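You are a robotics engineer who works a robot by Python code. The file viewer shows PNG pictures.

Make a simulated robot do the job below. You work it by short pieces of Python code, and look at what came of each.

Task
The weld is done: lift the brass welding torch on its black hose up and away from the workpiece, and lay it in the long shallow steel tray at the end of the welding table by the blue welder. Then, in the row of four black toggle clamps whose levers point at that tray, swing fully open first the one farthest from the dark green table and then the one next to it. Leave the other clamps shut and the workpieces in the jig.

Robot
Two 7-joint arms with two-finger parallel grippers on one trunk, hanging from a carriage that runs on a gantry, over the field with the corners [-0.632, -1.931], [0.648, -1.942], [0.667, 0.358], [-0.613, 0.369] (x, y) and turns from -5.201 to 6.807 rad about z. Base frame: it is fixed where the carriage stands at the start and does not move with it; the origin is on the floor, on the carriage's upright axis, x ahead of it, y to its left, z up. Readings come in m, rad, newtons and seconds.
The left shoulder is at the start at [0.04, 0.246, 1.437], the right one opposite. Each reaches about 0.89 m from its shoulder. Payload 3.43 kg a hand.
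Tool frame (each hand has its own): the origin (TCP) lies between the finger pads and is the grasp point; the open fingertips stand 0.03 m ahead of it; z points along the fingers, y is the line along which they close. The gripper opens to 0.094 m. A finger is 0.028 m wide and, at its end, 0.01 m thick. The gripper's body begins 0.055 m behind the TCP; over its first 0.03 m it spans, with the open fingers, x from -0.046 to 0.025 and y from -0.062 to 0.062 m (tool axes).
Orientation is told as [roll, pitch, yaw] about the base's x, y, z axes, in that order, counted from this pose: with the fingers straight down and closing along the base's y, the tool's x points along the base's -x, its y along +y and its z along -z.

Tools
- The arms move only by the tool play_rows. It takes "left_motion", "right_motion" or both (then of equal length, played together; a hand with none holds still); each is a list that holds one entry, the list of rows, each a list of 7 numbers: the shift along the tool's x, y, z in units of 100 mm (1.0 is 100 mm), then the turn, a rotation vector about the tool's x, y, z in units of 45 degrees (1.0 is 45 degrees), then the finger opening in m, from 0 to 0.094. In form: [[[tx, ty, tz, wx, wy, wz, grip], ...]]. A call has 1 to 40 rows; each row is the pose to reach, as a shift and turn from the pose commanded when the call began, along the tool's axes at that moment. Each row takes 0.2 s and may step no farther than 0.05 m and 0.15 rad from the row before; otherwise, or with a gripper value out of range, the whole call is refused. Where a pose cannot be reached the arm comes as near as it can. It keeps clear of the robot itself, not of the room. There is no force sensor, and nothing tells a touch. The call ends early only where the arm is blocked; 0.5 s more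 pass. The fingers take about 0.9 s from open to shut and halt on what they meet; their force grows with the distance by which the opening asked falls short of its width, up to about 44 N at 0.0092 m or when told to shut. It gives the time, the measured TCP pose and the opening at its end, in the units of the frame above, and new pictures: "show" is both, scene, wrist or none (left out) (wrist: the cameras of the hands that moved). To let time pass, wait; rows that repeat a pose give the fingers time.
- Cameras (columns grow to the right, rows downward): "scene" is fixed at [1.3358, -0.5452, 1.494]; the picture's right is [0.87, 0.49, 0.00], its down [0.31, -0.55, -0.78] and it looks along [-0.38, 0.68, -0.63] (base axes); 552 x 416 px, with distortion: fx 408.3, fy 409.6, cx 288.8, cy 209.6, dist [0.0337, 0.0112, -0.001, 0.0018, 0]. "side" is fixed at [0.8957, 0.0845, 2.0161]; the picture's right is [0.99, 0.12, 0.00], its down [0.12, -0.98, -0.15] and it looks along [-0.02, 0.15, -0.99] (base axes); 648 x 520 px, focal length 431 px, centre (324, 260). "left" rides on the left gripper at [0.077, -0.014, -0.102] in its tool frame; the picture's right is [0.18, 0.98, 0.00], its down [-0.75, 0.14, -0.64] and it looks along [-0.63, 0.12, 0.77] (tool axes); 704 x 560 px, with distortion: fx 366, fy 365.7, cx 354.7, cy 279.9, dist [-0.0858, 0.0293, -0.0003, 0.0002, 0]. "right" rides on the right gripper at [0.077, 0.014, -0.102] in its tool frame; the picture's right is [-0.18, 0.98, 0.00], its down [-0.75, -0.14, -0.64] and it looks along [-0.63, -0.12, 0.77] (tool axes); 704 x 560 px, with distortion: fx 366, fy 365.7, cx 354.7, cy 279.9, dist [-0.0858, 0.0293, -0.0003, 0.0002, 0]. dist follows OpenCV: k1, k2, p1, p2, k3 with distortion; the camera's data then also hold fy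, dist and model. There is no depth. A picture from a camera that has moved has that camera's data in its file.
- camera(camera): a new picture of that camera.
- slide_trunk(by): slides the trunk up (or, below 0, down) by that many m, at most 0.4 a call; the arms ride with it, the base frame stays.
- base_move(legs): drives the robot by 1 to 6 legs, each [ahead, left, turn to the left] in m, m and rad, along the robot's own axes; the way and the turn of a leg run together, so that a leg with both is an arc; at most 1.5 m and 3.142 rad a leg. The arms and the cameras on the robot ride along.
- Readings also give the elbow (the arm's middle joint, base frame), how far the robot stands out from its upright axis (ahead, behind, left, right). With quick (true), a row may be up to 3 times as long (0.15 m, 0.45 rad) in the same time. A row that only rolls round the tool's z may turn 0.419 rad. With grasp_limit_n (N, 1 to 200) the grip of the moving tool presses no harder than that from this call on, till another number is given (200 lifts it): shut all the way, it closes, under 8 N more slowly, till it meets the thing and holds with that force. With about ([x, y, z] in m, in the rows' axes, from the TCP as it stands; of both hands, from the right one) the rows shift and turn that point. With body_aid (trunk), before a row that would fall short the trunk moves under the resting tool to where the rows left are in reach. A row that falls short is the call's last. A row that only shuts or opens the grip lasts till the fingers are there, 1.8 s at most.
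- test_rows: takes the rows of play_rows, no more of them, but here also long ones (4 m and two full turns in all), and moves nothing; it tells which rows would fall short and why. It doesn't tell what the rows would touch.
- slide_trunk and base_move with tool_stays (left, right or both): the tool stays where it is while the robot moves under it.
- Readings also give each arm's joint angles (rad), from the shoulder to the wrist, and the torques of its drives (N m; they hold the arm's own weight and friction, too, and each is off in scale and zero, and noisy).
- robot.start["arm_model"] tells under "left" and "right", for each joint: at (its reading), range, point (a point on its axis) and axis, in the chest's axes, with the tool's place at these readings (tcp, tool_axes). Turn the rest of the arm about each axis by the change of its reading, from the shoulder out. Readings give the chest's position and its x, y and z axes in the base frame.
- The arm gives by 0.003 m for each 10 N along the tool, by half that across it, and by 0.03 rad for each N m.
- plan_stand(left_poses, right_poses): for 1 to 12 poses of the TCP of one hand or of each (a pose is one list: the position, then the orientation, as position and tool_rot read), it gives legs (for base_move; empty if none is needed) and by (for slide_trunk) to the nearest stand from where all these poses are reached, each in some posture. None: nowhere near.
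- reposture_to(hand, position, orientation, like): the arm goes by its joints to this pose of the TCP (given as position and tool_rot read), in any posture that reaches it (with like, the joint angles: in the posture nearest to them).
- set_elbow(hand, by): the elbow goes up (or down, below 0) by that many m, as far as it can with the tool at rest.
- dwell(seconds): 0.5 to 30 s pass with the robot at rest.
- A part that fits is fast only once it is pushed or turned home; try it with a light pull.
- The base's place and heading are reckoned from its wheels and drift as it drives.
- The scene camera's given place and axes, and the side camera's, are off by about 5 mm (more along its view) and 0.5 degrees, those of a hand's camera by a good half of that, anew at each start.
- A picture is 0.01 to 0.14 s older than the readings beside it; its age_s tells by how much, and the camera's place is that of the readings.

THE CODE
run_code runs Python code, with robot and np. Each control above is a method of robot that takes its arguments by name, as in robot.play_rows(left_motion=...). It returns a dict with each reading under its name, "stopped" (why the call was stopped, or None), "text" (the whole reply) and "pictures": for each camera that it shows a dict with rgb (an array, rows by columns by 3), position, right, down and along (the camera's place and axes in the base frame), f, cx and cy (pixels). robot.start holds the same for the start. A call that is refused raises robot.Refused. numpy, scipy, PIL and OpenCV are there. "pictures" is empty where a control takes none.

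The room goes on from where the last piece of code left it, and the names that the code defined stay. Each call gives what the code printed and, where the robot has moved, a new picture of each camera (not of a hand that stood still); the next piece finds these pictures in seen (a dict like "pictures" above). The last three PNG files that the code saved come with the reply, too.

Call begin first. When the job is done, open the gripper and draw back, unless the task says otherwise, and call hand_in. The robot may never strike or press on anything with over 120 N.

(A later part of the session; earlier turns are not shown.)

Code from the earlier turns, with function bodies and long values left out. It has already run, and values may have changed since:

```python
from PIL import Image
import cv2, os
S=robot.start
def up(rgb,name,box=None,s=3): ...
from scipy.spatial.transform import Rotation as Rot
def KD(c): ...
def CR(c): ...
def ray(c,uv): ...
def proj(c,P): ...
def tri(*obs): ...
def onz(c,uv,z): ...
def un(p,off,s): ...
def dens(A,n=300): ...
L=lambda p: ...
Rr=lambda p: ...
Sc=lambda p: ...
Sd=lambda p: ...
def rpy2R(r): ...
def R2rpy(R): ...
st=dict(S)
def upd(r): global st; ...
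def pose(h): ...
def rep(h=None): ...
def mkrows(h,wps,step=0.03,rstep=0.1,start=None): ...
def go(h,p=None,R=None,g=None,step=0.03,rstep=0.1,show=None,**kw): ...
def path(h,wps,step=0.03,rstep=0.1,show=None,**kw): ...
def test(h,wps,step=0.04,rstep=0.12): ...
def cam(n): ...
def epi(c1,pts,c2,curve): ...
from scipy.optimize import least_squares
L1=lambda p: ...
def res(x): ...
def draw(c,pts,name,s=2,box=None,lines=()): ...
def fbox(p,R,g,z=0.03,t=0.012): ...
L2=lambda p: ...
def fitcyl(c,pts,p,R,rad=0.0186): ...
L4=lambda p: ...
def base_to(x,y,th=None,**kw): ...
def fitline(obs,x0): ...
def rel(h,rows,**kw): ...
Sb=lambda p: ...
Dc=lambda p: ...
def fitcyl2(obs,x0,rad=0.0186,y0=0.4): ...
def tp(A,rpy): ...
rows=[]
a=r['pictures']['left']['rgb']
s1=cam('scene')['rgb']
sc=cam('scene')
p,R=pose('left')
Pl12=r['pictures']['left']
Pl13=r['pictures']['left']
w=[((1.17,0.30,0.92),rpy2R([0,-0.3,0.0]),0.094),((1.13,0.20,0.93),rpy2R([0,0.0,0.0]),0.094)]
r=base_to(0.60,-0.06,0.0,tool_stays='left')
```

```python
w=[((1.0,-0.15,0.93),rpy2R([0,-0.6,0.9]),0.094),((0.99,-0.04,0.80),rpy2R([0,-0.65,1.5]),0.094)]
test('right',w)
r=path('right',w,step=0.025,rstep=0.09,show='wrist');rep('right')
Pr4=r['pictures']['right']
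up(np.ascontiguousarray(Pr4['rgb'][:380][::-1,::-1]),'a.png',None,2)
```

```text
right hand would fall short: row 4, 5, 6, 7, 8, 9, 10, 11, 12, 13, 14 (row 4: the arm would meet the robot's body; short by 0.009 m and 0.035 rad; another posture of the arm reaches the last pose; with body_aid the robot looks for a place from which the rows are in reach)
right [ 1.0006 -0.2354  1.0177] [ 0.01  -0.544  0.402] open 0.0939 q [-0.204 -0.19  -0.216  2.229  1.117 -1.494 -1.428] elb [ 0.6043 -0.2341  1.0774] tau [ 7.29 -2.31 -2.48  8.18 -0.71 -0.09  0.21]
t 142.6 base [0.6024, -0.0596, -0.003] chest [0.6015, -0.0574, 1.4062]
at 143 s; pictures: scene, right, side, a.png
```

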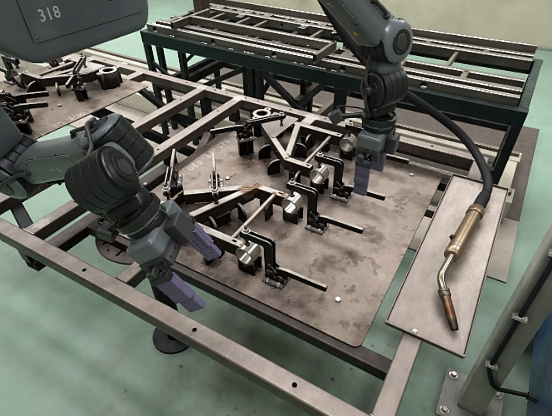

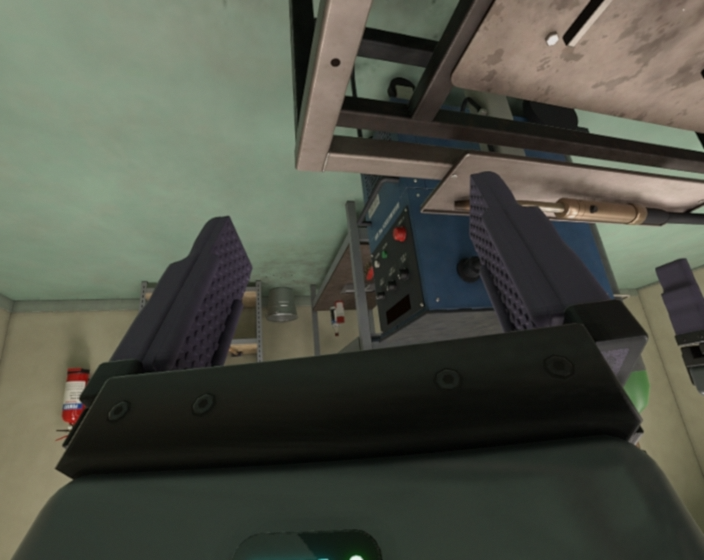

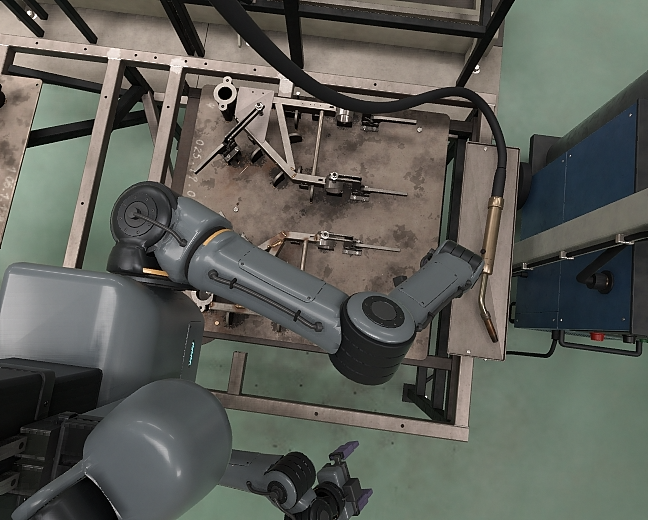

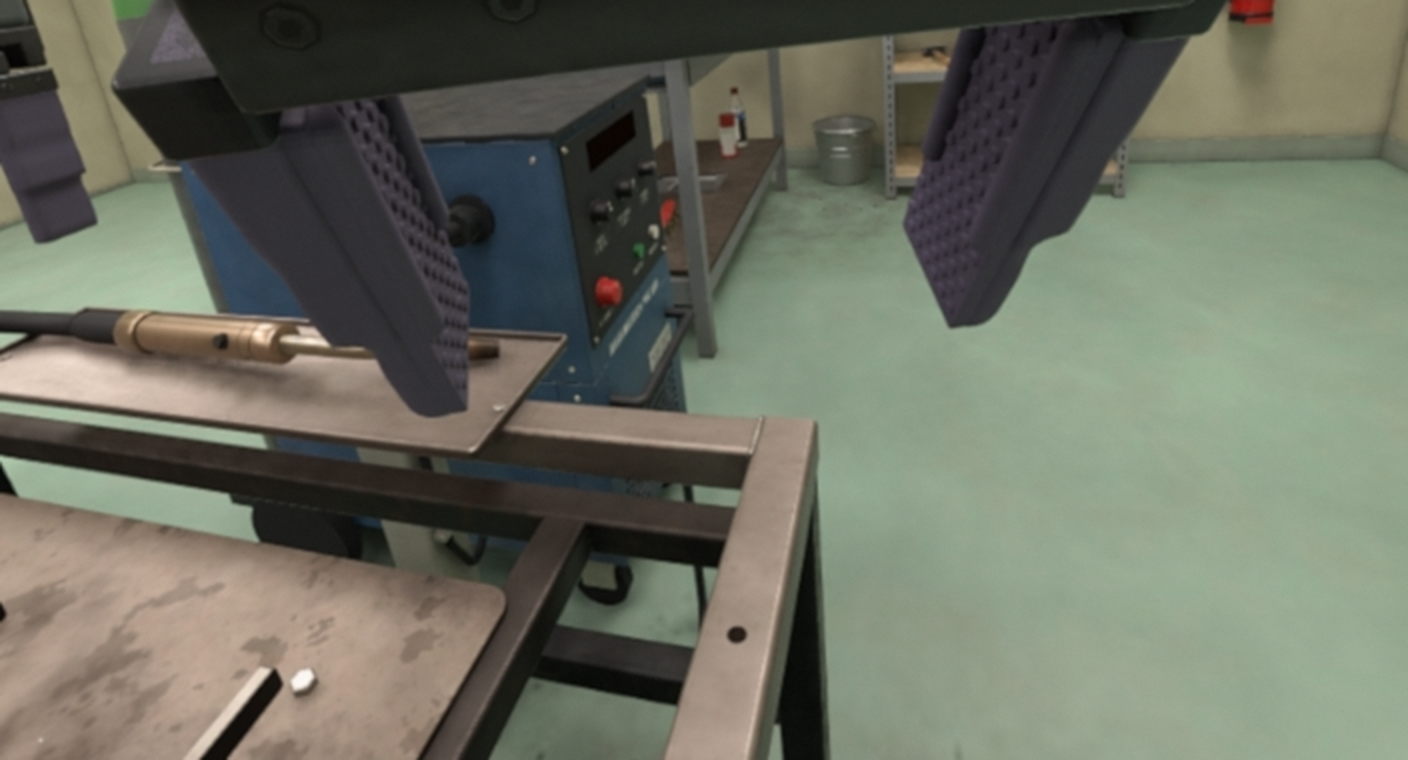

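```python
def safe(h,w,**kw):
    t=robot.test_rows(**{h+'_motion':[mkrows(h,w,kw.get('step',0.03),kw.get('rstep',0.1))]})['text']
    if 'every row is in reach' not in t:
        print('NOT RUN:',t);return None
    return path(h,w,**kw)
try:
    r=upd(robot.reposture_to(hand='right',position=[0.99,-0.10,0.92],orientation=[0,-0.65,1.5],like=[0.2,0.6,-0.7,1.7,0.6,-0.8,-0.5]));rep('right')
    r=safe('right',[((0.99,-0.04,0.80),rpy2R([0,-0.65,1.5]),0.094)],step=0.02,show='wrist');rep('right')
    if r:
        Pr4=r['pictures']['right']
        up(np.ascontiguousarray(Pr4['rgb'][:380][::-1,::-1]),'a.png',None,2)
except robot.Refused as e: print(e)
```

```text
right [ 0.9906 -0.1     0.9196] [ 0.    -0.651  1.502] open 0.0939 q [ 0.841  0.705 -1.504  1.758 -0.681 -0.182  0.775] elb [ 0.8507 -0.4993  1.2221] tau [16.39  2.46  7.41  5.03  0.72  0.3   0.22]
t 146.0 base [0.6024, -0.0596, -0.003] chest [0.6019, -0.0573, 1.4066]
right [ 0.99   -0.0412  0.8   ] [ 0.001 -0.651  1.502] open 0.0939 q [ 0.705  0.41  -1.566  1.306 -0.515 -0.115  0.581] elb [ 0.8516 -0.4102  1.1625] tau [15.72  0.2   5.97  5.76  0.7   0.33  0.23]
t 147.9 base [0.6024, -0.0596, -0.003] chest [0.6019, -0.0574, 1.4066]
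at 148 s; pictures: scene, right, side, a.png
```

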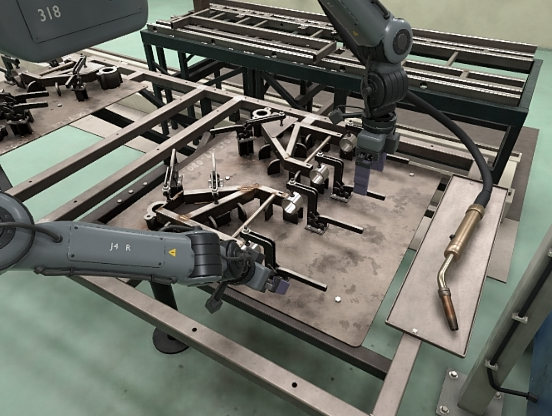

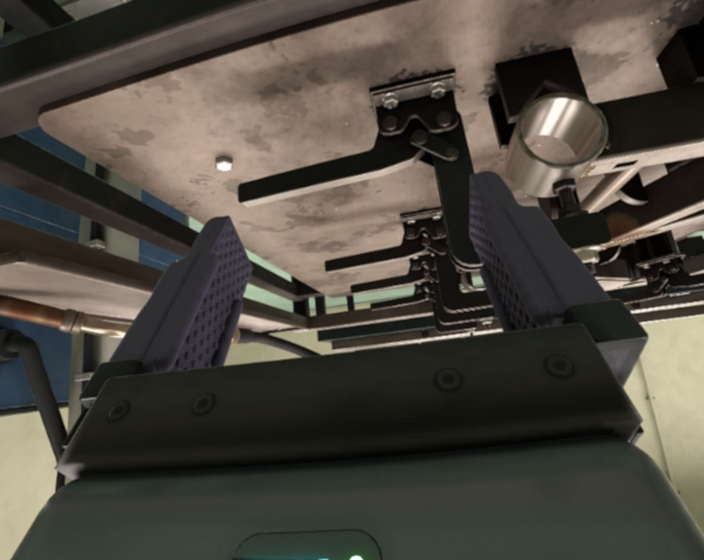

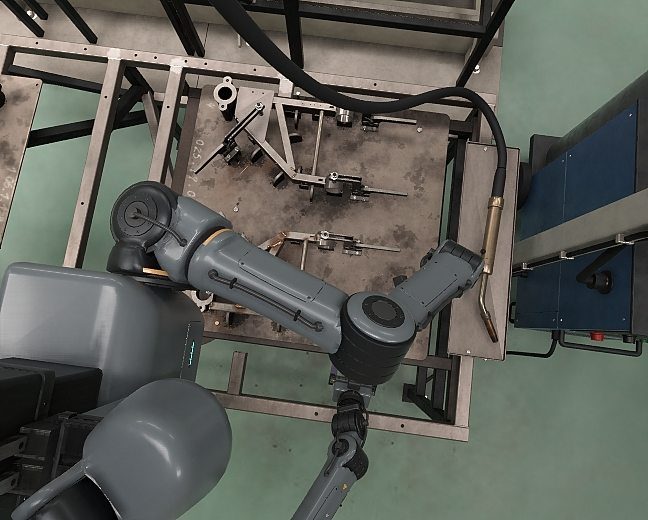

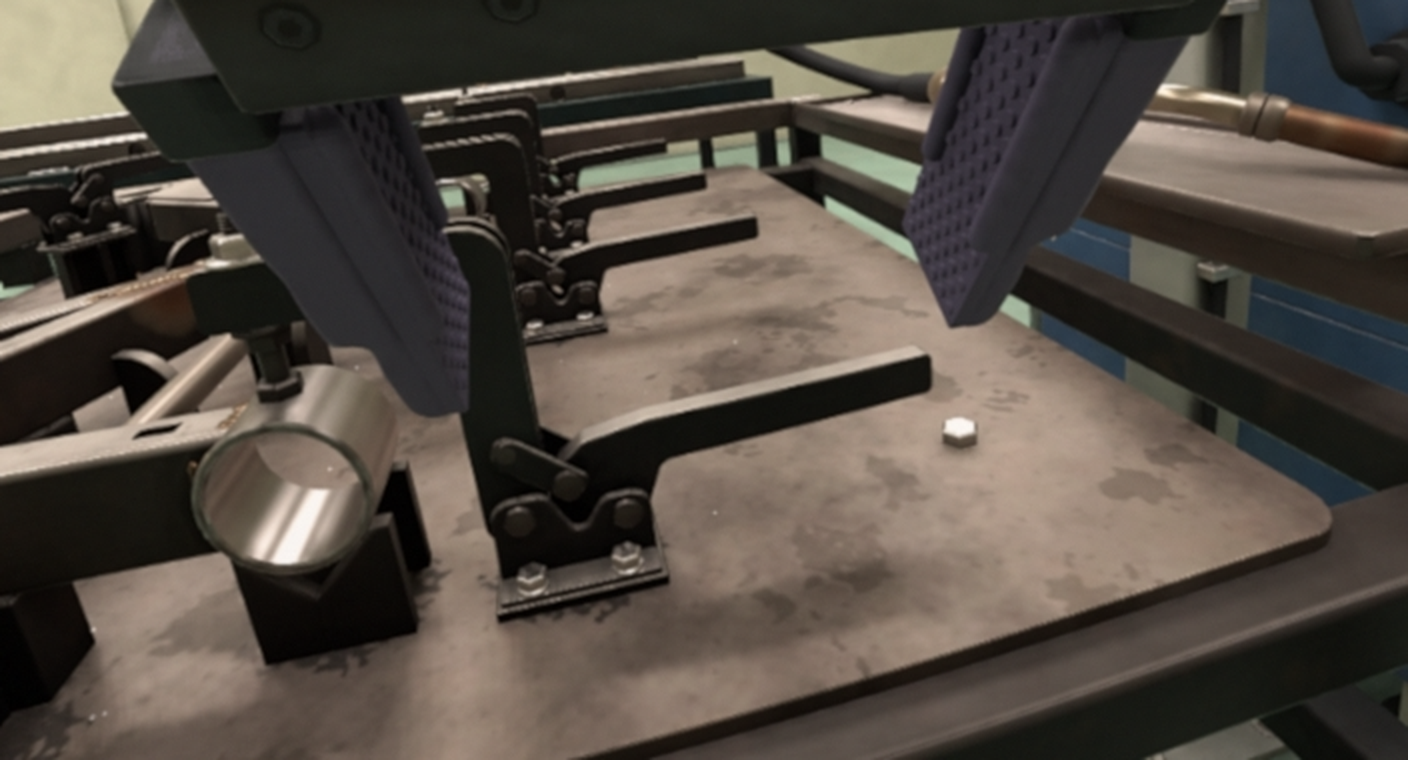

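```python
r=safe('right',[((0.93,-0.02,0.785),rpy2R([0,-0.7,1.5]),0.094)],step=0.02,show='wrist');Pr5=r['pictures']['right']
r=safe('right',[((1.03,-0.0,0.82),rpy2R([0,-0.35,1.65]),0.094)],step=0.02,show='wrist');Pr6=r['pictures']['right'];rep('right')
def flip(c,name,g=0.6):
    im=np.ascontiguousarray(c['rgb'][:380][::-1,::-1]); im=(255*(im/255.)**g).astype(np.uint8); up(im,name,None,2)
def unf(p): return (703-((p[0]+.5)/2-.5),379-((p[1]+.5)/2-.5))
flip(Pr4,'a.png');flip(Pr5,'b.png');flip(Pr6,'c.png')
```

```text
right [ 1.03   -0.0014  0.819 ] [ 0.002 -0.354  1.653] open 0.0939 q [ 0.899  0.122 -1.623  1.063 -0.85  -0.23   0.66 ] elb [ 0.9096 -0.3141  1.1936] tau [19.85 -2.99  5.98  4.14  0.31  0.04  0.16]
t 150.8 base [0.6024, -0.0596, -0.003] chest [0.6009, -0.0582, 1.4074]
at 151 s; pictures: scene, right, side, a.png, b.png, c.png
```

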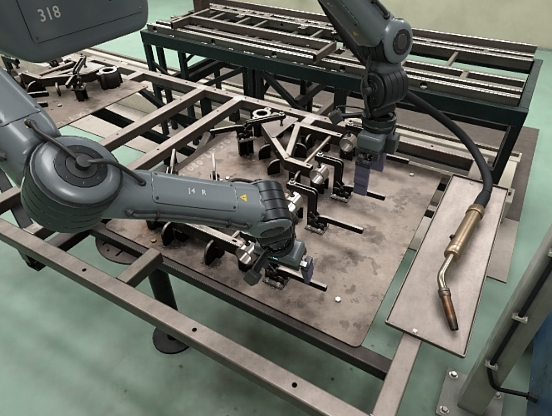

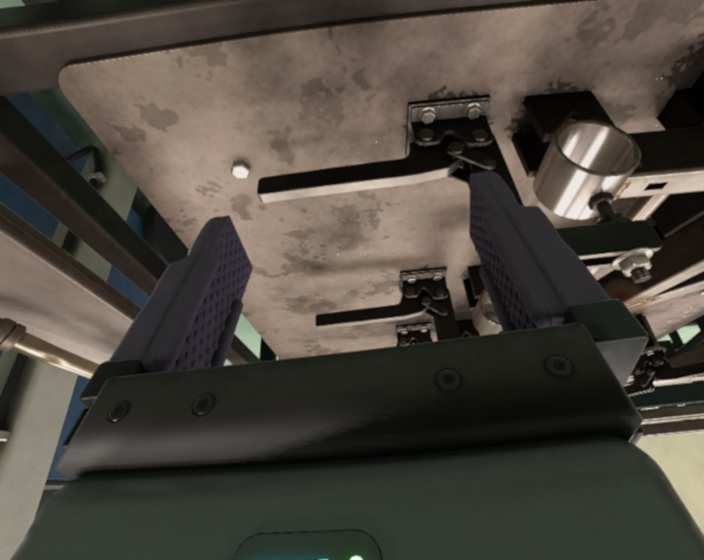

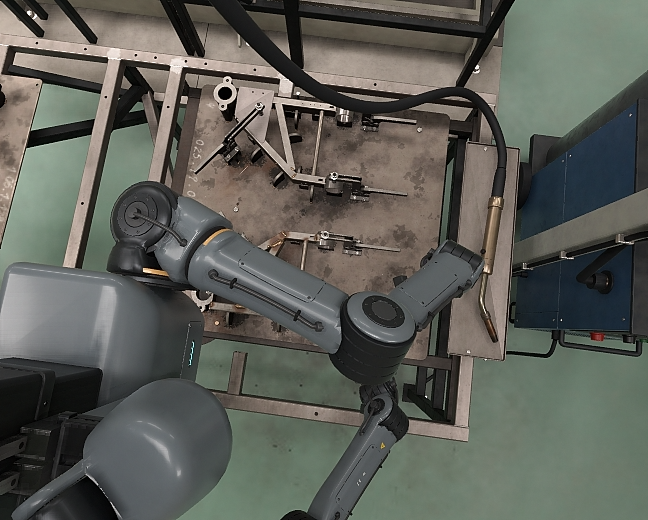

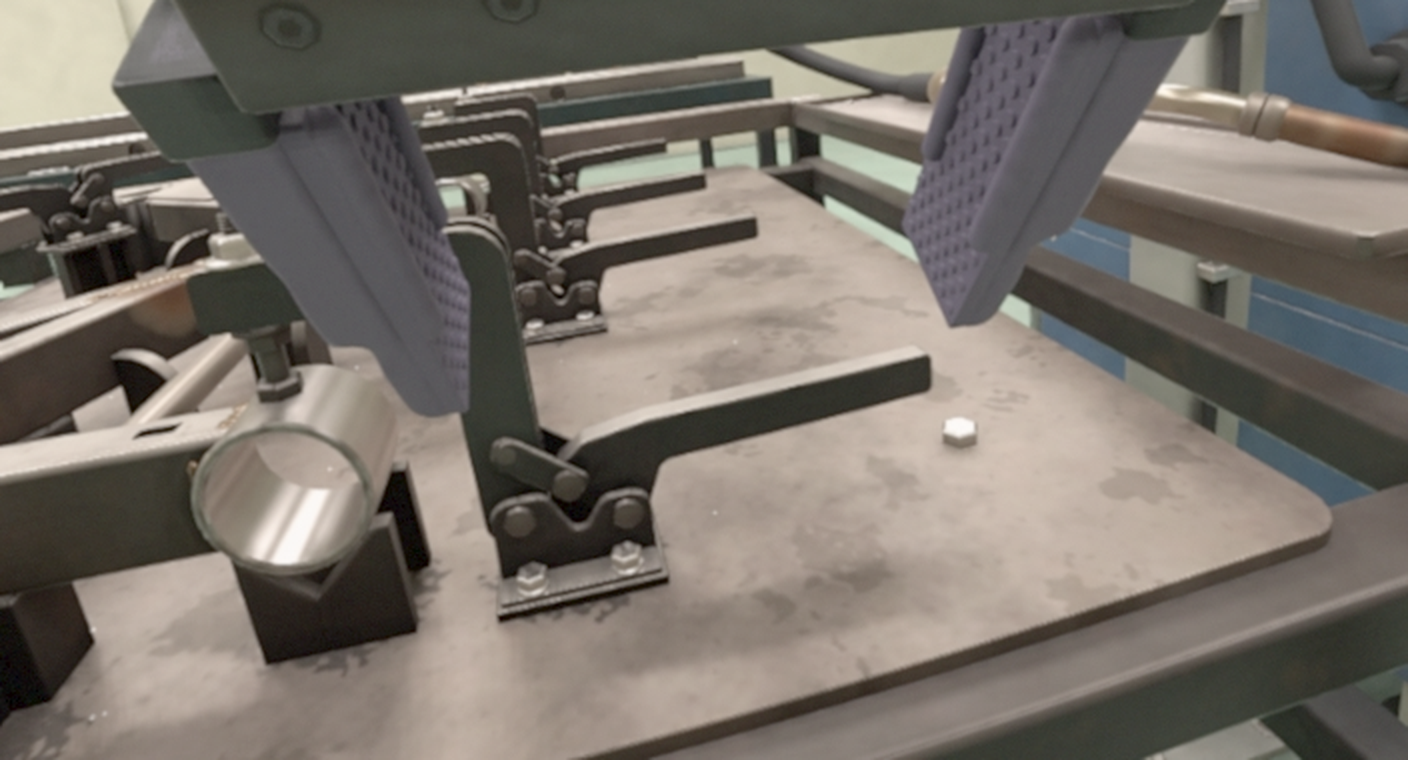

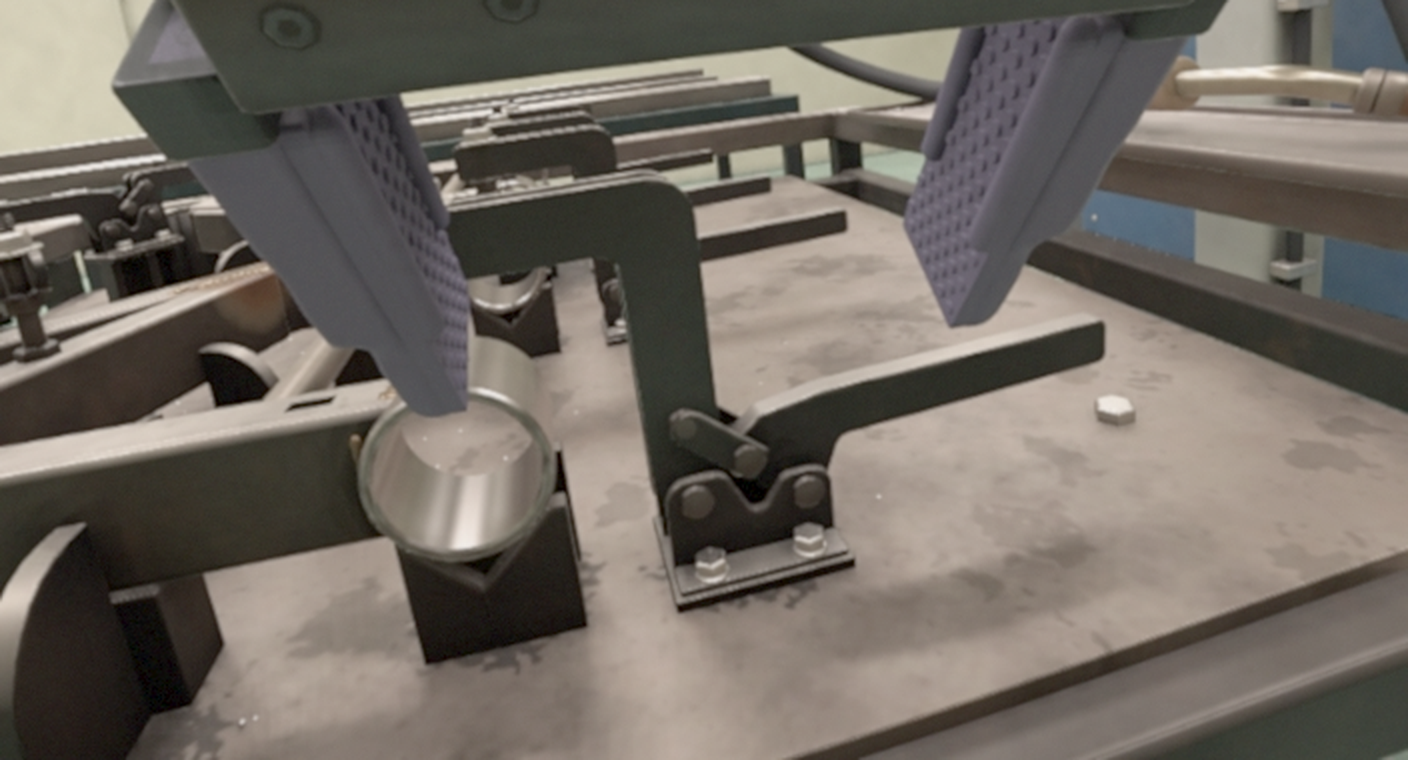

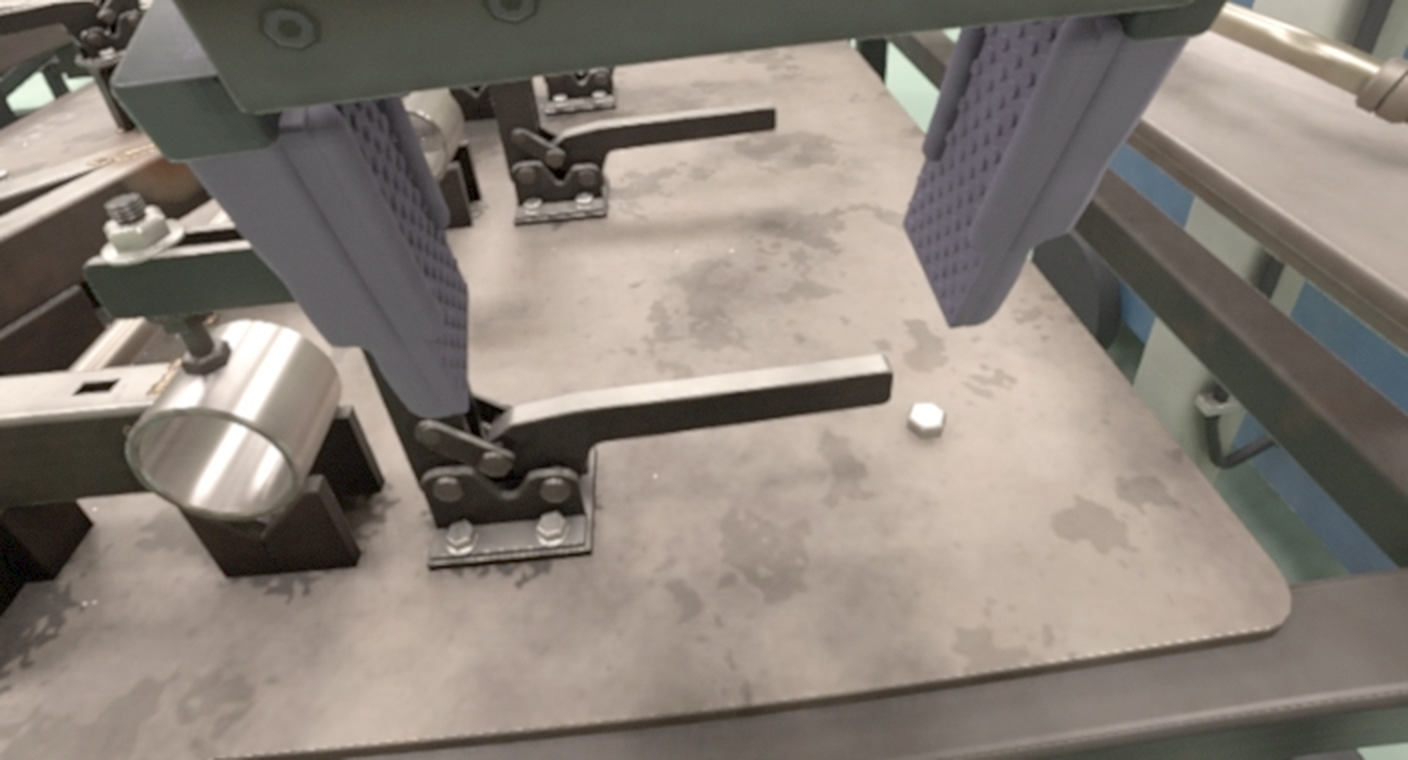

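```python
V=[Pr4,Pr5,Pr6]
pp={'A':[(518,521),(697,501),(446,489)],'B':[(628,513),(809,491),(556,489)],'C':[(503,453),(684,427),(429,433)],'D':[(568,486),(750,460),(494,463)],
'tiptop':[(930,355),(1103,322),(891,372)],'tipbot':[(931,388),(1104,357),(890,402)],'bolt':[(960,428),(1115,404),(926,414)],'basecorner':[(667,580),(853,566),(592,552)],
'A2':[(529,297),None,(525,174)],'B2':[(584,294),None,(586,174)],'tip2top':[(756,220),(846,213),(775,113)],'tip2bot':[(757,236),(846,231),(775,129)]}
Q={}
for k,v in pp.items():
    Q[k],e=tri(*[(c,unf(u)) for c,u in zip(V,v) if u]);print(k,Q[k],e)
def rect(c,y,name,x0=0.82,x1=1.16,z0=0.63,z1=0.87,s=4000,g=0.6,pts=()):
    xs=np.arange(x0,x1,1/s);zs=np.arange(z1,z0,-1/s)
    X,Z=np.meshgrid(xs,zs);P=np.c_[X.ravel(),np.full(X.size,y),Z.ravel()]
    K,D=KD(c);q=(P-c['position'])@CR(c);u=q[:,0]/q[:,2];v=q[:,1]/q[:,2];r2=u*u+v*v;f=1+D[0]*r2+D[1]*r2*r2
    mx=(K[0,0]*u*f+K[0,2]).reshape(X.shape).astype(np.float32);my=(K[1,1]*v*f+K[1,2]).reshape(X.shape).astype(np.float32)
    im=cv2.remap((255*(c['rgb']/255.)**g).astype(np.uint8),mx,my,cv2.INTER_CUBIC)
    for x in np.arange(np.ceil(x0/0.02)*0.02,x1,0.02):
        cv2.line(im,(int((x-x0)*s),0),(int((x-x0)*s),12),(255,255,0));cv2.putText(im,'%.2f'%x,(int((x-x0)*s)-18,28),0,0.45,(255,255,0))
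    for z in np.arange(np.ceil(z0/0.02)*0.02,z1,0.02):
        cv2.line(im,(0,int((z1-z)*s)),(12,int((z1-z)*s)),(255,255,0));cv2.putText(im,'%.2f'%z,(14,int((z1-z)*s)+5),0,0.45,(255,255,0))
    for x,z in pts: cv2.circle(im,(int((x-x0)*s),int((z1-z)*s)),4,(255,0,0),1)
    Image.fromarray(im).save(name)
rect(Pr5,Q['tiptop'][1],'a.png')
A_,B_,C_,D_=[Q[k][[0,2]] for k in 'ABCD']
def rot2(v,a): return np.array([v[0]*np.cos(a)-v[1]*np.sin(a),v[0]*np.sin(a)+v[1]*np.cos(a)])
from scipy.optimize import brentq
Lk=np.linalg.norm(C_-D_);prev=0
for deg in range(0,100,5):
    Dn=B_+rot2(D_-B_,np.radians(deg))
    bs=np.linspace(prev+0.05,prev-0.6,600);f=[np.linalg.norm(A_+rot2(C_-A_,b)-Dn)-Lk for b in bs]
    i=np.where(np.diff(np.sign(f)))[0]
    if len(i)==0: print(deg,'none');break
    prev=bs[i[0]];print(deg,round(np.degrees(prev),1))
```

```text
A [0.9347 0.0715 0.673 ] [0.0005 0.0014 0.001 ]
B [0.9734 0.0728 0.6655] [0.0006 0.0013 0.0008]
C [0.9341 0.0756 0.6981] [0.0008 0.0017 0.001 ]
D [0.954  0.0732 0.682 ] [0.0005 0.0014 0.0012]
tiptop [1.0999 0.081  0.6978] [0.0006 0.001  0.0005]
tipbot [1.1    0.0804 0.6834] [0.0008 0.0008 0.0001]
bolt [1.1274 0.105  0.6453] [0.0002 0.0009 0.0008]
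basecorner [0.9831 0.0624 0.6406] [0.001  0.0014 0.0005]
A2 [0.9361 0.321  0.6711] [0.001 0.001]
B2 [0.9737 0.3299 0.6626] [0. 0.]
tip2top [1.1013 0.3236 0.6962] [0.0008 0.0008 0.0001]
tip2bot [1.102  0.3281 0.6826] [0.001  0.0011 0.0001]
0 0.0
5 -0.4
10 -2.2
15 -5.7
20 -11.1
25 -18.4
30 -27.1
35 -36.4
40 -45.5
45 -53.8
50 -61.1
55 -67.3
60 -72.7
65 -77.3
70 -81.4
75 -85.1
80 -88.4
85 -91.5
90 -94.4
95 -97.1
at 151 s; pictures: a.png
```

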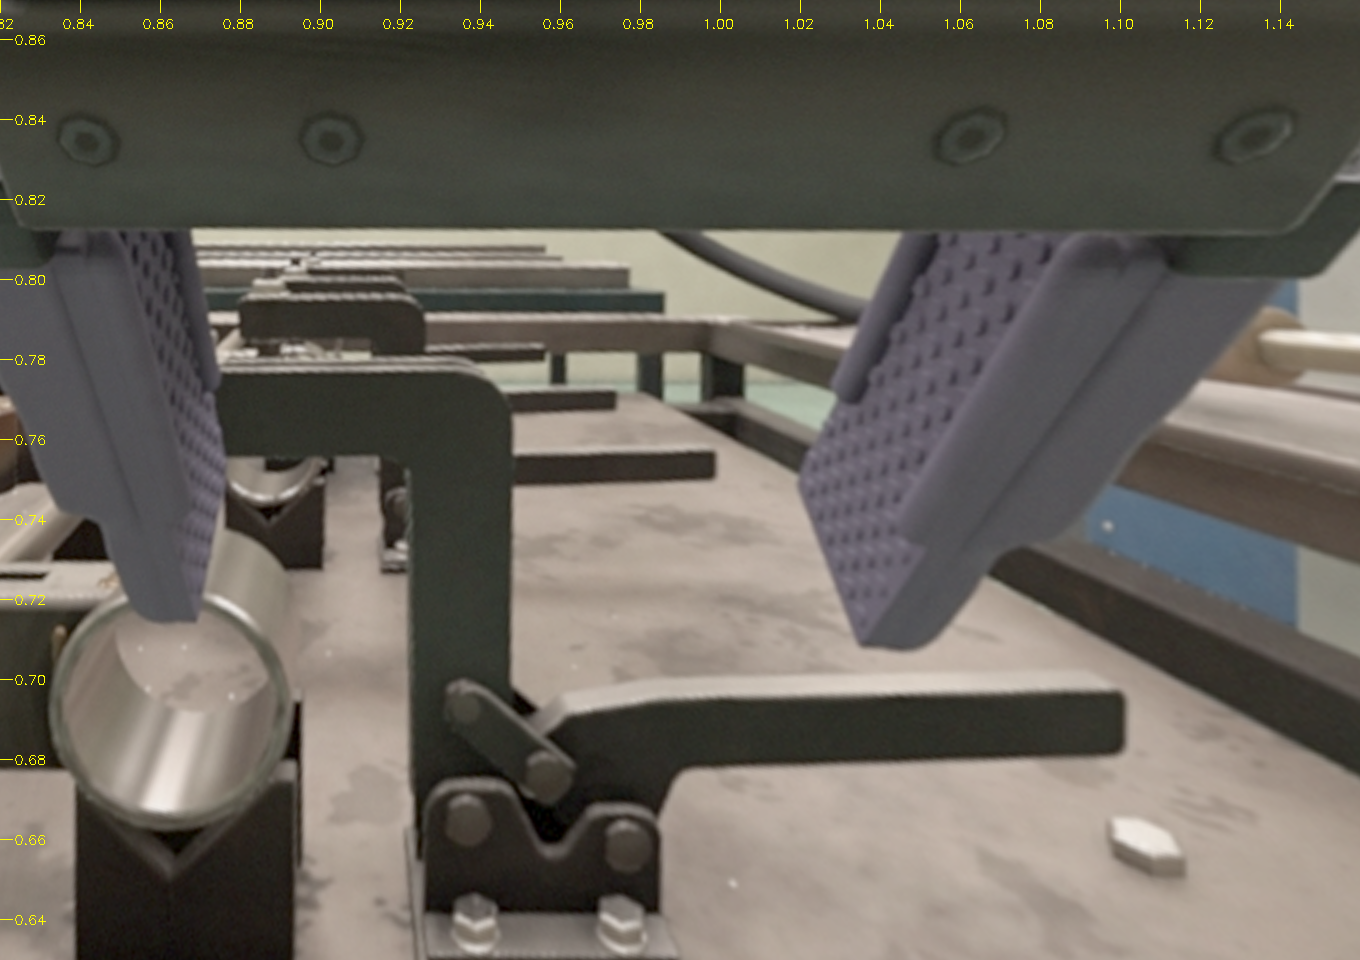

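```python
AM=S['arm_model']
def fk(h,q):
    m=AM[h];R=np.eye(3);t=np.zeros(3);pts=[]
    for i in range(7):
        a=np.array(m['axis'][i]);p=np.array(m['point'][i]);pts.append(R@p+t)
        Ri=Rot.from_rotvec(a/np.linalg.norm(a)*(q[i]-m['at'][i])).as_matrix()
        t=t+R@(p-Ri@p);R=R@Ri
    return R@np.array(m['tcp'])+t,R@np.array(m['tool_axes']).T,pts
def ik(h,p,R,stand,q0,wm=0.02):
    x,y,th,z=stand;Rz=Rot.from_euler('z',th).as_matrix()
    pl=Rz.T@(np.array(p)-[x,y,z]);Rl=Rz.T@R
    rg=np.array(AM[h]['range']);mid=rg.mean(1);half=(rg[:,1]-rg[:,0])/2
    def f(q):
        a,b,_=fk(h,q);return np.r_[(a-pl)*10,Rot.from_matrix(b.T@Rl).as_rotvec()*2,wm*((q-mid)/half)**3]
    s=least_squares(f,np.clip(q0,rg[:,0]+1e-3,rg[:,1]-1e-3),bounds=(rg[:,0],rg[:,1]),max_nfev=60)
    q=s.x;return q,np.linalg.norm(s.fun[:6]),np.min(np.minimum(q-rg[:,0],rg[:,1]-q)),Rz@fk(h,q)[2][3]+[x,y,z]
def lev(B,y,deg,pitch,over=0.018):
    # fingertip centre sits on the lever's centre line, 'over' in from the tip
    a=np.radians(deg);v=rot2(np.array([0.1266-over,0.0245]),a);F=np.array([B[0]+v[0],y,B[1]+v[1]])
    R=rpy2R([0,pitch,0]);return F-0.026*R[:,2],R
B1=np.array([0.9734,0.6655])
for stand in [(0.655,0.0,-0.8,1.35),(0.655,0.05,-1.2,1.35),(0.655,0.0,-1.2,1.30),(0.655,0.1,-1.5,1.35),(0.655,0.0,-0.8,1.28)]:
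  for q0 in ([0.4,0.5,0.7,0.9,-0.5,-1.5,-0.5],[1.3,0.3,2.2,1.2,0.5,0.3,-2.5],[1.0,1.2,-1.2,1.2,-0.5,-0.5,1.0]):
    out=[];q=np.array(q0)
    for deg,pt in[(0,0.9),(25,0.6),(55,0.3)]:
        q,e,mg,el=ik('left',*lev(B1,0.0855,deg,pt),stand,q);out.append((round(e,3),round(mg,2)))
        if deg==0:qa=q.copy();ea=el
    print(stand,out,qa.round(2),q.round(2),ea.round(2))
```

```text
(0.655, 0.0, -0.8, 1.35) [(np.float64(0.0), np.float64(0.03)), (np.float64(0.0), np.float64(0.01)), (np.float64(0.0), np.float64(0.18))] [ 0.17  0.09  0.64  0.88  0.27 -1.98 -0.13] [-0.44 -0.08  0.23  1.94  0.81 -1.83 -0.26] [0.95 0.12 1.02]
(0.655, 0.0, -0.8, 1.35) [(np.float64(0.182), np.float64(0.0)), (np.float64(0.0), np.float64(0.21)), (np.float64(0.0), np.float64(0.14))] [ 0.78  0.38  2.57  0.42  1.47  0.43 -1.78] [ 1.29 -0.23  2.43  1.92  0.97 -0.32 -2.44] [1.1  0.1  1.11]
(0.655, 0.0, -0.8, 1.35) [(np.float64(0.0), np.float64(0.4)), (np.float64(0.0), np.float64(0.39)), (np.float64(0.0), np.float64(0.23))] [ 0.79  0.56 -2.17  0.56 -1.01  1.08  2.37] [ 0.12  1.18 -0.95  1.91 -1.02 -0.35  2.77] [1.11 0.11 1.13]
(0.655, 0.05, -1.2, 1.35) [(np.float64(0.01), np.float64(0.0)), (np.float64(0.0), np.float64(0.01)), (np.float64(0.0), np.float64(0.11))] [ 0.03  0.02  1.18  1.08  0.   -2.01  0.02] [-0.49 -0.29  0.57  2.    1.04 -1.8  -0.49] [0.94 0.09 1.01]
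(0.655, 0.05, -1.2, 1.35) [(np.float64(0.194), np.float64(0.0)), (np.float64(0.0), np.float64(0.08)), (np.float64(0.0), np.float64(0.12))] [ 0.7   0.48  2.57  0.78  1.47  0.11 -1.97] [ 1.11  0.02  2.44  1.98  1.17 -0.52 -2.48] [1.12 0.01 1.11]
(0.655, 0.05, -1.2, 1.35) [(np.float64(0.0), np.float64(0.45)), (np.float64(0.0), np.float64(0.36)), (np.float64(0.0), np.float64(0.06))] [ 0.32  0.96 -1.42  0.85 -1.02  0.82  2.37] [-0.27  1.43 -0.96  2.04 -0.47 -0.28  2.94] [1.17 0.13 1.14]
(0.655, 0.0, -1.2, 1.3) [(np.float64(0.311), np.float64(0.0)), (np.float64(1.12), np.float64(0.0)), (np.float64(1.98), np.float64(0.0))] [ 0.05  0.59  1.64  0.03 -1.47 -1.98  1.3 ] [-0.01  0.6   1.55  0.03 -1.47 -1.77  1.22] [1.1  0.12 1.04]
(0.655, 0.0, -1.2, 1.3) [(np.float64(0.136), np.float64(0.0)), (np.float64(0.0), np.float64(0.07)), (np.float64(0.0), np.float64(0.09))] [ 0.82  0.54  2.57  1.08  1.47  0.22 -2.24] [ 1.19  0.26  2.47  2.15  1.19 -0.45 -2.82] [ 1.14 -0.06  1.09]
(0.655, 0.0, -1.2, 1.3) [(np.float64(0.0), np.float64(0.49)), (np.float64(0.0), np.float64(0.18)), (np.float64(0.0), np.float64(0.09))] [ 0.08  1.19 -1.19  1.17 -0.98  0.74  2.42] [-0.    1.65 -1.41  2.2  -0.27 -0.25  2.91] [1.19 0.14 1.15]
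(0.655, 0.1, -1.5, 1.35) [(np.float64(0.015), np.float64(0.0)), (np.float64(0.0), np.float64(0.01)), (np.float64(0.001), np.float64(0.0))] [-0.01  0.02  1.51  1.09  0.   -2.01 -0.01] [-0.43 -0.4   0.85  1.98  1.21 -1.83 -0.66] [0.94 0.08 1.01]
(0.655, 0.1, -1.5, 1.35) [(np.float64(0.423), np.float64(0.0)), (np.float64(0.0), np.float64(0.0)), (np.float64(0.0), np.float64(0.0))] [ 0.59  0.49  2.57  0.94  1.47 -0.14 -2.01] [ 1.    0.27  2.56  1.98  1.26 -0.58 -2.52] [ 1.09 -0.05  1.09]
(0.655, 0.1, -1.5, 1.35) [(np.float64(0.0), np.float64(0.49)), (np.float64(0.0), np.float64(0.01)), (np.float64(0.008), np.float64(0.0))] [-0.22  1.   -0.84  0.9  -0.97  0.81  2.38] [-1.15  1.4  -0.29  2.06 -0.2  -0.25  3.  ] [1.17 0.12 1.15]
(0.655, 0.0, -0.8, 1.28) [(np.float64(0.254), np.float64(0.0)), (np.float64(1.038), np.float64(0.0)), (np.float64(1.899), np.float64(0.0))] [ 0.47  0.45  1.12  0.03 -1.47 -2.01  1.45] [ 0.51  0.41  1.    0.03 -1.47 -2.01  1.55] [1.08 0.16 1.02]
(0.655, 0.0, -0.8, 1.28) [(np.float64(0.001), np.float64(0.0)), (np.float64(0.0), np.float64(0.18)), (np.float64(0.0), np.float64(0.11))] [ 1.05  0.34  2.57  0.88  1.45  0.56 -2.01] [ 1.5  -0.19  2.45  2.14  0.96 -0.24 -2.61] [1.13 0.04 1.1 ]
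(0.655, 0.0, -0.8, 1.28) [(np.float64(0.0), np.float64(0.31)), (np.float64(0.0), np.float64(0.3)), (np.float64(0.0), np.float64(0.05))] [ 0.92  0.85 -1.95  1.03 -1.15  0.79  2.41] [ 0.37  1.35 -1.14  2.13 -1.06 -0.27  2.95] [1.16 0.17 1.12]
at 151 s; pictures: none, as the robot has not moved
```

```python
for stand,y in [((0.655,0.0,-0.8,1.35),0.33),((0.655,0.1,-0.8,1.35),0.33),((0.655,0.0,-0.6,1.33),0.33),((0.655,0.0,-0.6,1.33),0.0855),((0.655,-0.05,-0.7,1.35),0.0855)]:
    out=[];q=np.array([0.79,0.56,-2.17,0.56,-1.01,1.08,2.37])
    for deg,pt in[(0,0.9),(25,0.6),(55,0.3)]:
        q,e,mg,el=ik('left',*lev(B1,y,deg,pt),stand,q);out.append((float(round(e,3)),float(round(mg,2))))
        if deg==0:qa=q.copy();ea=el
    print(stand,y,out,qa.round(2),q.round(2),ea.round(2),el.round(2))
stand=(0.655,0.0,-0.8,1.35)
print(ik('right',(0.99,-0.06,0.80),rpy2R([0,-0.65,1.5]),stand,[0.7,0.4,-1.5,1.3,-0.5,-0.1,0.6]))
print(ik('left',(1.12,0.1,0.88),rpy2R([0,0.6,0]),stand,[0.79,0.56,-2.17,0.56,-1.01,1.08,2.37]))
r=safe('right',[((1.0,-0.12,0.93),rpy2R([0,-0.5,1.5]),0.094)]);rep()
```

```text
(0.655, 0.0, -0.8, 1.35) 0.33 [(0.001, 0.26), (0.0, 0.57), (0.0, 0.57)] [ 0.51  0.78 -2.3   0.44 -0.68  1.27  2.28] [-0.1   1.61 -1.37  1.84 -0.31 -0.    2.43] [1.09 0.22 1.12] [1.11 0.38 1.33]
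(0.655, 0.1, -0.8, 1.35) 0.33 [(0.0, 0.38), (0.0, 0.48), (0.0, 0.45)] [ 0.66  0.73 -2.18  0.56 -0.96  1.11  2.19] [-0.09  1.5  -1.11  1.94 -0.58 -0.16  2.56] [1.11 0.28 1.13] [1.11 0.47 1.3 ]
(0.655, 0.0, -0.6, 1.33) 0.33 [(0.006, 0.0), (0.0, 0.37), (0.0, 0.66)] [ 0.74  0.62 -2.57  0.4  -0.83  1.33  2.2 ] [ 0.03  1.55 -1.12  1.86 -0.72 -0.06  2.34] [1.07 0.23 1.1 ] [1.03 0.45 1.3 ]
(0.655, 0.0, -0.6, 1.33) 0.0855 [(0.001, 0.09), (0.0, 0.32), (0.0, 0.16)] [ 0.94  0.34 -2.48  0.51 -0.91  1.24  2.51] [ 0.71  1.05 -1.46  1.87 -1.12 -0.28  2.85] [1.08 0.12 1.12] [1.09 0.34 1.18]
(0.655, -0.05, -0.7, 1.35) 0.0855 [(0.001, 0.22), (0.0, 0.38), (0.0, 0.32)] [ 0.82  0.5  -2.35  0.51 -0.93  1.18  2.38] [ 0.22  1.21 -1.07  1.89 -1.01 -0.31  2.68] [1.1  0.09 1.12] [1.08 0.32 1.21]
(array([ 0.851 , -0.1542, -1.6758,  0.98  , -0.9563,  0.0392,  0.26  ]), np.float64(0.00024827246520185383), np.float64(0.24724434597713113), array([ 0.737, -0.319,  1.13 ]))
(array([ 1.004 ,  1.3066, -1.6815,  1.6892, -1.1889,  0.3284,  2.6749]), np.float64(0.00020983346131267822), np.float64(0.2771505781129868), array([1.1566, 0.2946, 1.2835]))
left [1.1296 0.1994 0.9907] [ 0.008  0.004 -0.008] open 0.0945 q [ 1.784 -0.419  2.482  1.518  0.752  0.239 -2.683] elb [0.9568 0.0686 1.4498] tau [22.58  0.17 -5.69 -2.38  0.01  0.16  0.08]
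right [ 0.9995 -0.1179  0.9319] [-0.013 -0.497  1.507] open 0.0939 q [ 0.902  0.686 -1.473  1.782 -0.867 -0.286  0.871] elb [ 0.8636 -0.4957  1.235 ] tau [16.66  2.19  7.55  4.54  0.71  0.25  0.14]
t 152.4 base [0.6024, -0.0596, -0.003] chest [0.6011, -0.0577, 1.4073]
at 152 s; pictures: scene, right, side
```

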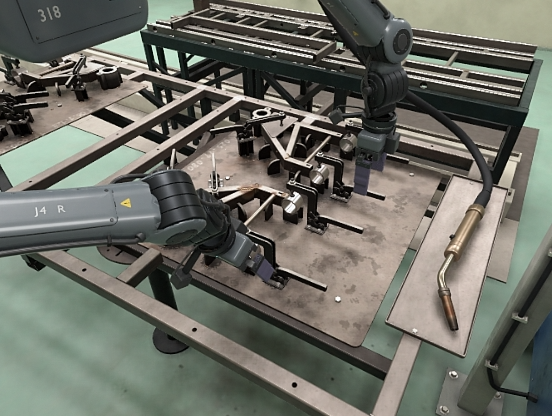

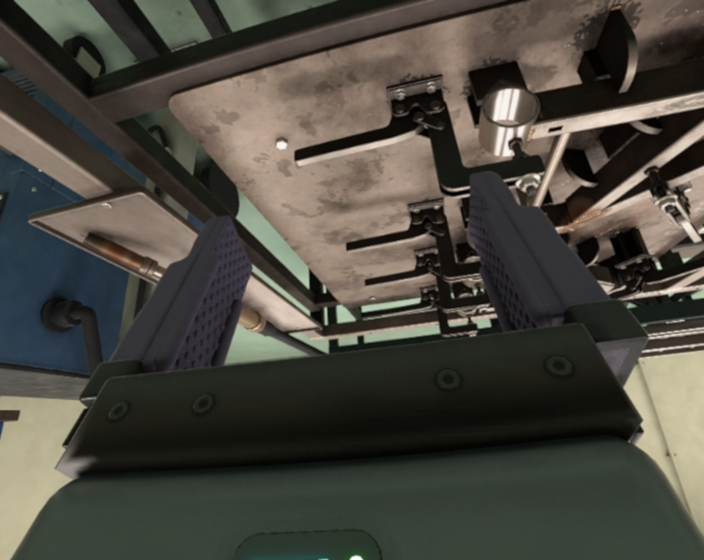

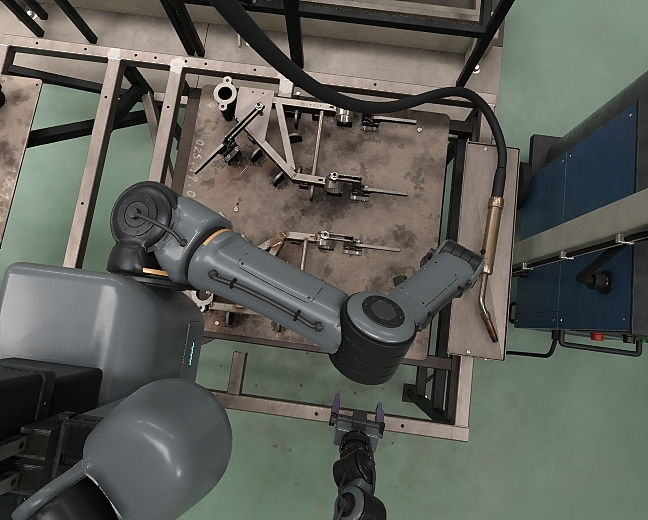

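```python
r=upd(robot.base_move(legs=[[0,0,-0.8]]))
r=base_to(0.60,-0.35);rep()
bx,by,bt=st['robot x, y, heading'];cz=st['chest position'][2]
off=np.array([bx-0.655,by+0.02,cz-1.35])
tgt=np.array([1.14,0.09,0.90])+off
q,e,mg,el=ik('left',tgt,rpy2R([0,0.6,0]),(bx,by,bt,cz),[1.0,1.3,-1.68,1.69,-1.19,0.33,2.67]);print(q,e,mg,el,tgt)
try:
    r=upd(robot.reposture_to(hand='left',position=[float(v) for v in tgt],orientation=[0,0.6,0],like=[float(v) for v in q]));rep()
except robot.Refused as e: print(e)
```

```text
left [ 1.1417 -0.5555  0.9902] [ 0.006  0.004 -0.817] open 0.0945 q [ 1.784 -0.419  2.482  1.518  0.752  0.239 -2.683] elb [ 0.927  -0.5212  1.4484] tau [22.8   0.98 -5.48 -3.01  0.04  0.12  0.13]
right [ 0.8218 -0.6809  0.9326] [-0.011 -0.498  0.698] open 0.0939 q [ 0.902  0.684 -1.475  1.78  -0.867 -0.284  0.869] elb [ 0.4531 -0.8449  1.2333] tau [17.37  2.87  7.41  4.81  0.64  0.21  0.17]
t 157.0 base [0.5911, -0.3492, -0.813] chest [0.5934, -0.3504, 1.4058]
[ 1.0894  1.3555 -1.7299  1.6776 -1.2341  0.3702  2.632 ] 0.0002253907511449838 0.2320103558629949 [ 1.0939 -0.0505  1.354 ] [ 1.0761 -0.2392  0.9558]
left [ 1.0761 -0.2393  0.9555] [-0.003  0.604  0.002] open 0.0945 q [ 0.998  1.356 -1.625  1.67  -1.255  0.358  2.62 ] elb [ 1.092  -0.0531  1.3474] tau [ 9.84  8.17  7.65  0.89 -0.71  0.66  0.09]
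right [ 0.8219 -0.6809  0.9325] [-0.011 -0.498  0.698] open 0.0939 q [ 0.901  0.684 -1.475  1.777 -0.867 -0.284  0.867] elb [ 0.4531 -0.8449  1.2333] tau [17.49  3.09  7.66  5.04  0.65  0.15  0.17]
t 167.3 base [0.5911, -0.3496, -0.813] chest [0.5922, -0.3497, 1.4066]
at 167 s; pictures: scene, right, left, side
```

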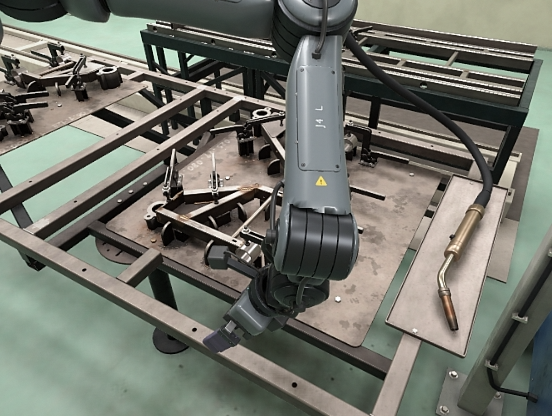

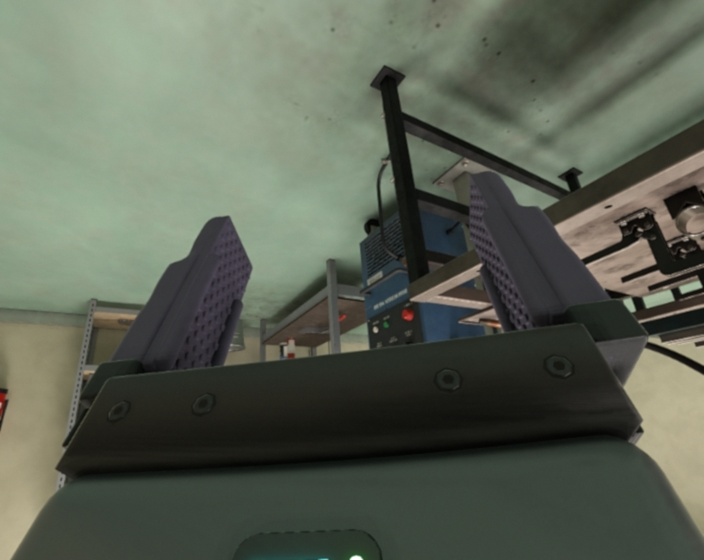

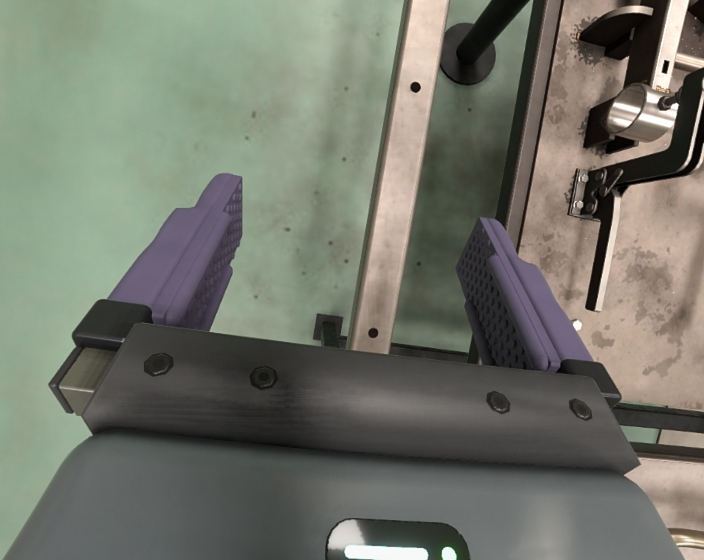

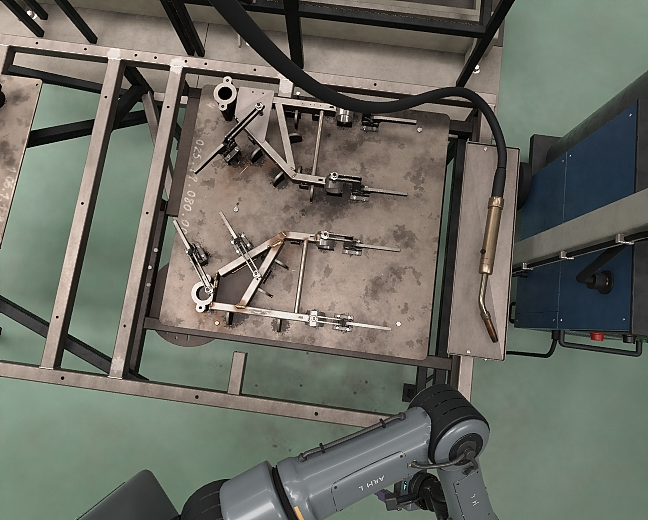

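```python
r=base_to(0.655,-0.04)
r=upd(robot.slide_trunk(by=-0.07));rep()
r=safe('left',[((1.135,0.086,0.79),rpy2R([0,0.85,0]),0.035)],step=0.02,rstep=0.06,show='wrist');rep('left')
Pl14=r['pictures']['left']
r=safe('right',[((0.93,-0.20,0.87),rpy2R([0,-0.6,1.2]),0.094),((0.985,-0.075,0.80),rpy2R([0,-0.7,1.5]),0.094)],step=0.025,rstep=0.08,show='wrist');rep('right')
up(Pl14['rgb'],'a.png',(0,0,704,400),2)
if r: Pr7=r['pictures']['right'];flip(Pr7,'b.png')
```

```text
left [1.1375 0.067  0.8862] [-0.004  0.604  0.   ] open 0.0945 q [ 0.998  1.356 -1.623  1.67  -1.257  0.358  2.62 ] elb [1.1515 0.2598 1.279 ] tau [ 9.55  8.1   7.42  0.78 -0.55  0.64  0.04]
right [ 0.8824 -0.3737  0.8621] [-0.012 -0.498  0.698] open 0.0939 q [ 0.901  0.684 -1.473  1.778 -0.869 -0.284  0.867] elb [ 0.5137 -0.5322  1.1656] tau [16.55  2.39  7.53  4.58  0.76  0.24  0.12]
t 171.1 base [0.6551, -0.0456, -0.813] chest [0.6527, -0.043, 1.3373]
left [1.1346 0.0885 0.7885] [0.003 0.85  0.006] open 0.0345 q [ 0.902  0.993 -1.845  1.051 -1.272  0.71   2.281] elb [1.1628 0.1657 1.1952] tau [12.64  8.49  4.61 -0.77 -1.16  0.62  0.05]
t 173.2 base [0.6551, -0.0456, -0.813] chest [0.6523, -0.0435, 1.3357]
right [ 0.9844 -0.076   0.8006] [ 0.003 -0.699  1.493] open 0.0939 q [ 0.855 -0.175 -1.707  1.023 -0.923  0.073  0.321] elb [ 0.7339 -0.3515  1.1184] tau [15.35 -7.43  6.14  5.19  0.44  0.43  0.12]
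t 176.7 base [0.6551, -0.0456, -0.813] chest [0.653, -0.0423, 1.3373]
at 177 s; pictures: scene, right, left, side, a.png, b.png
```

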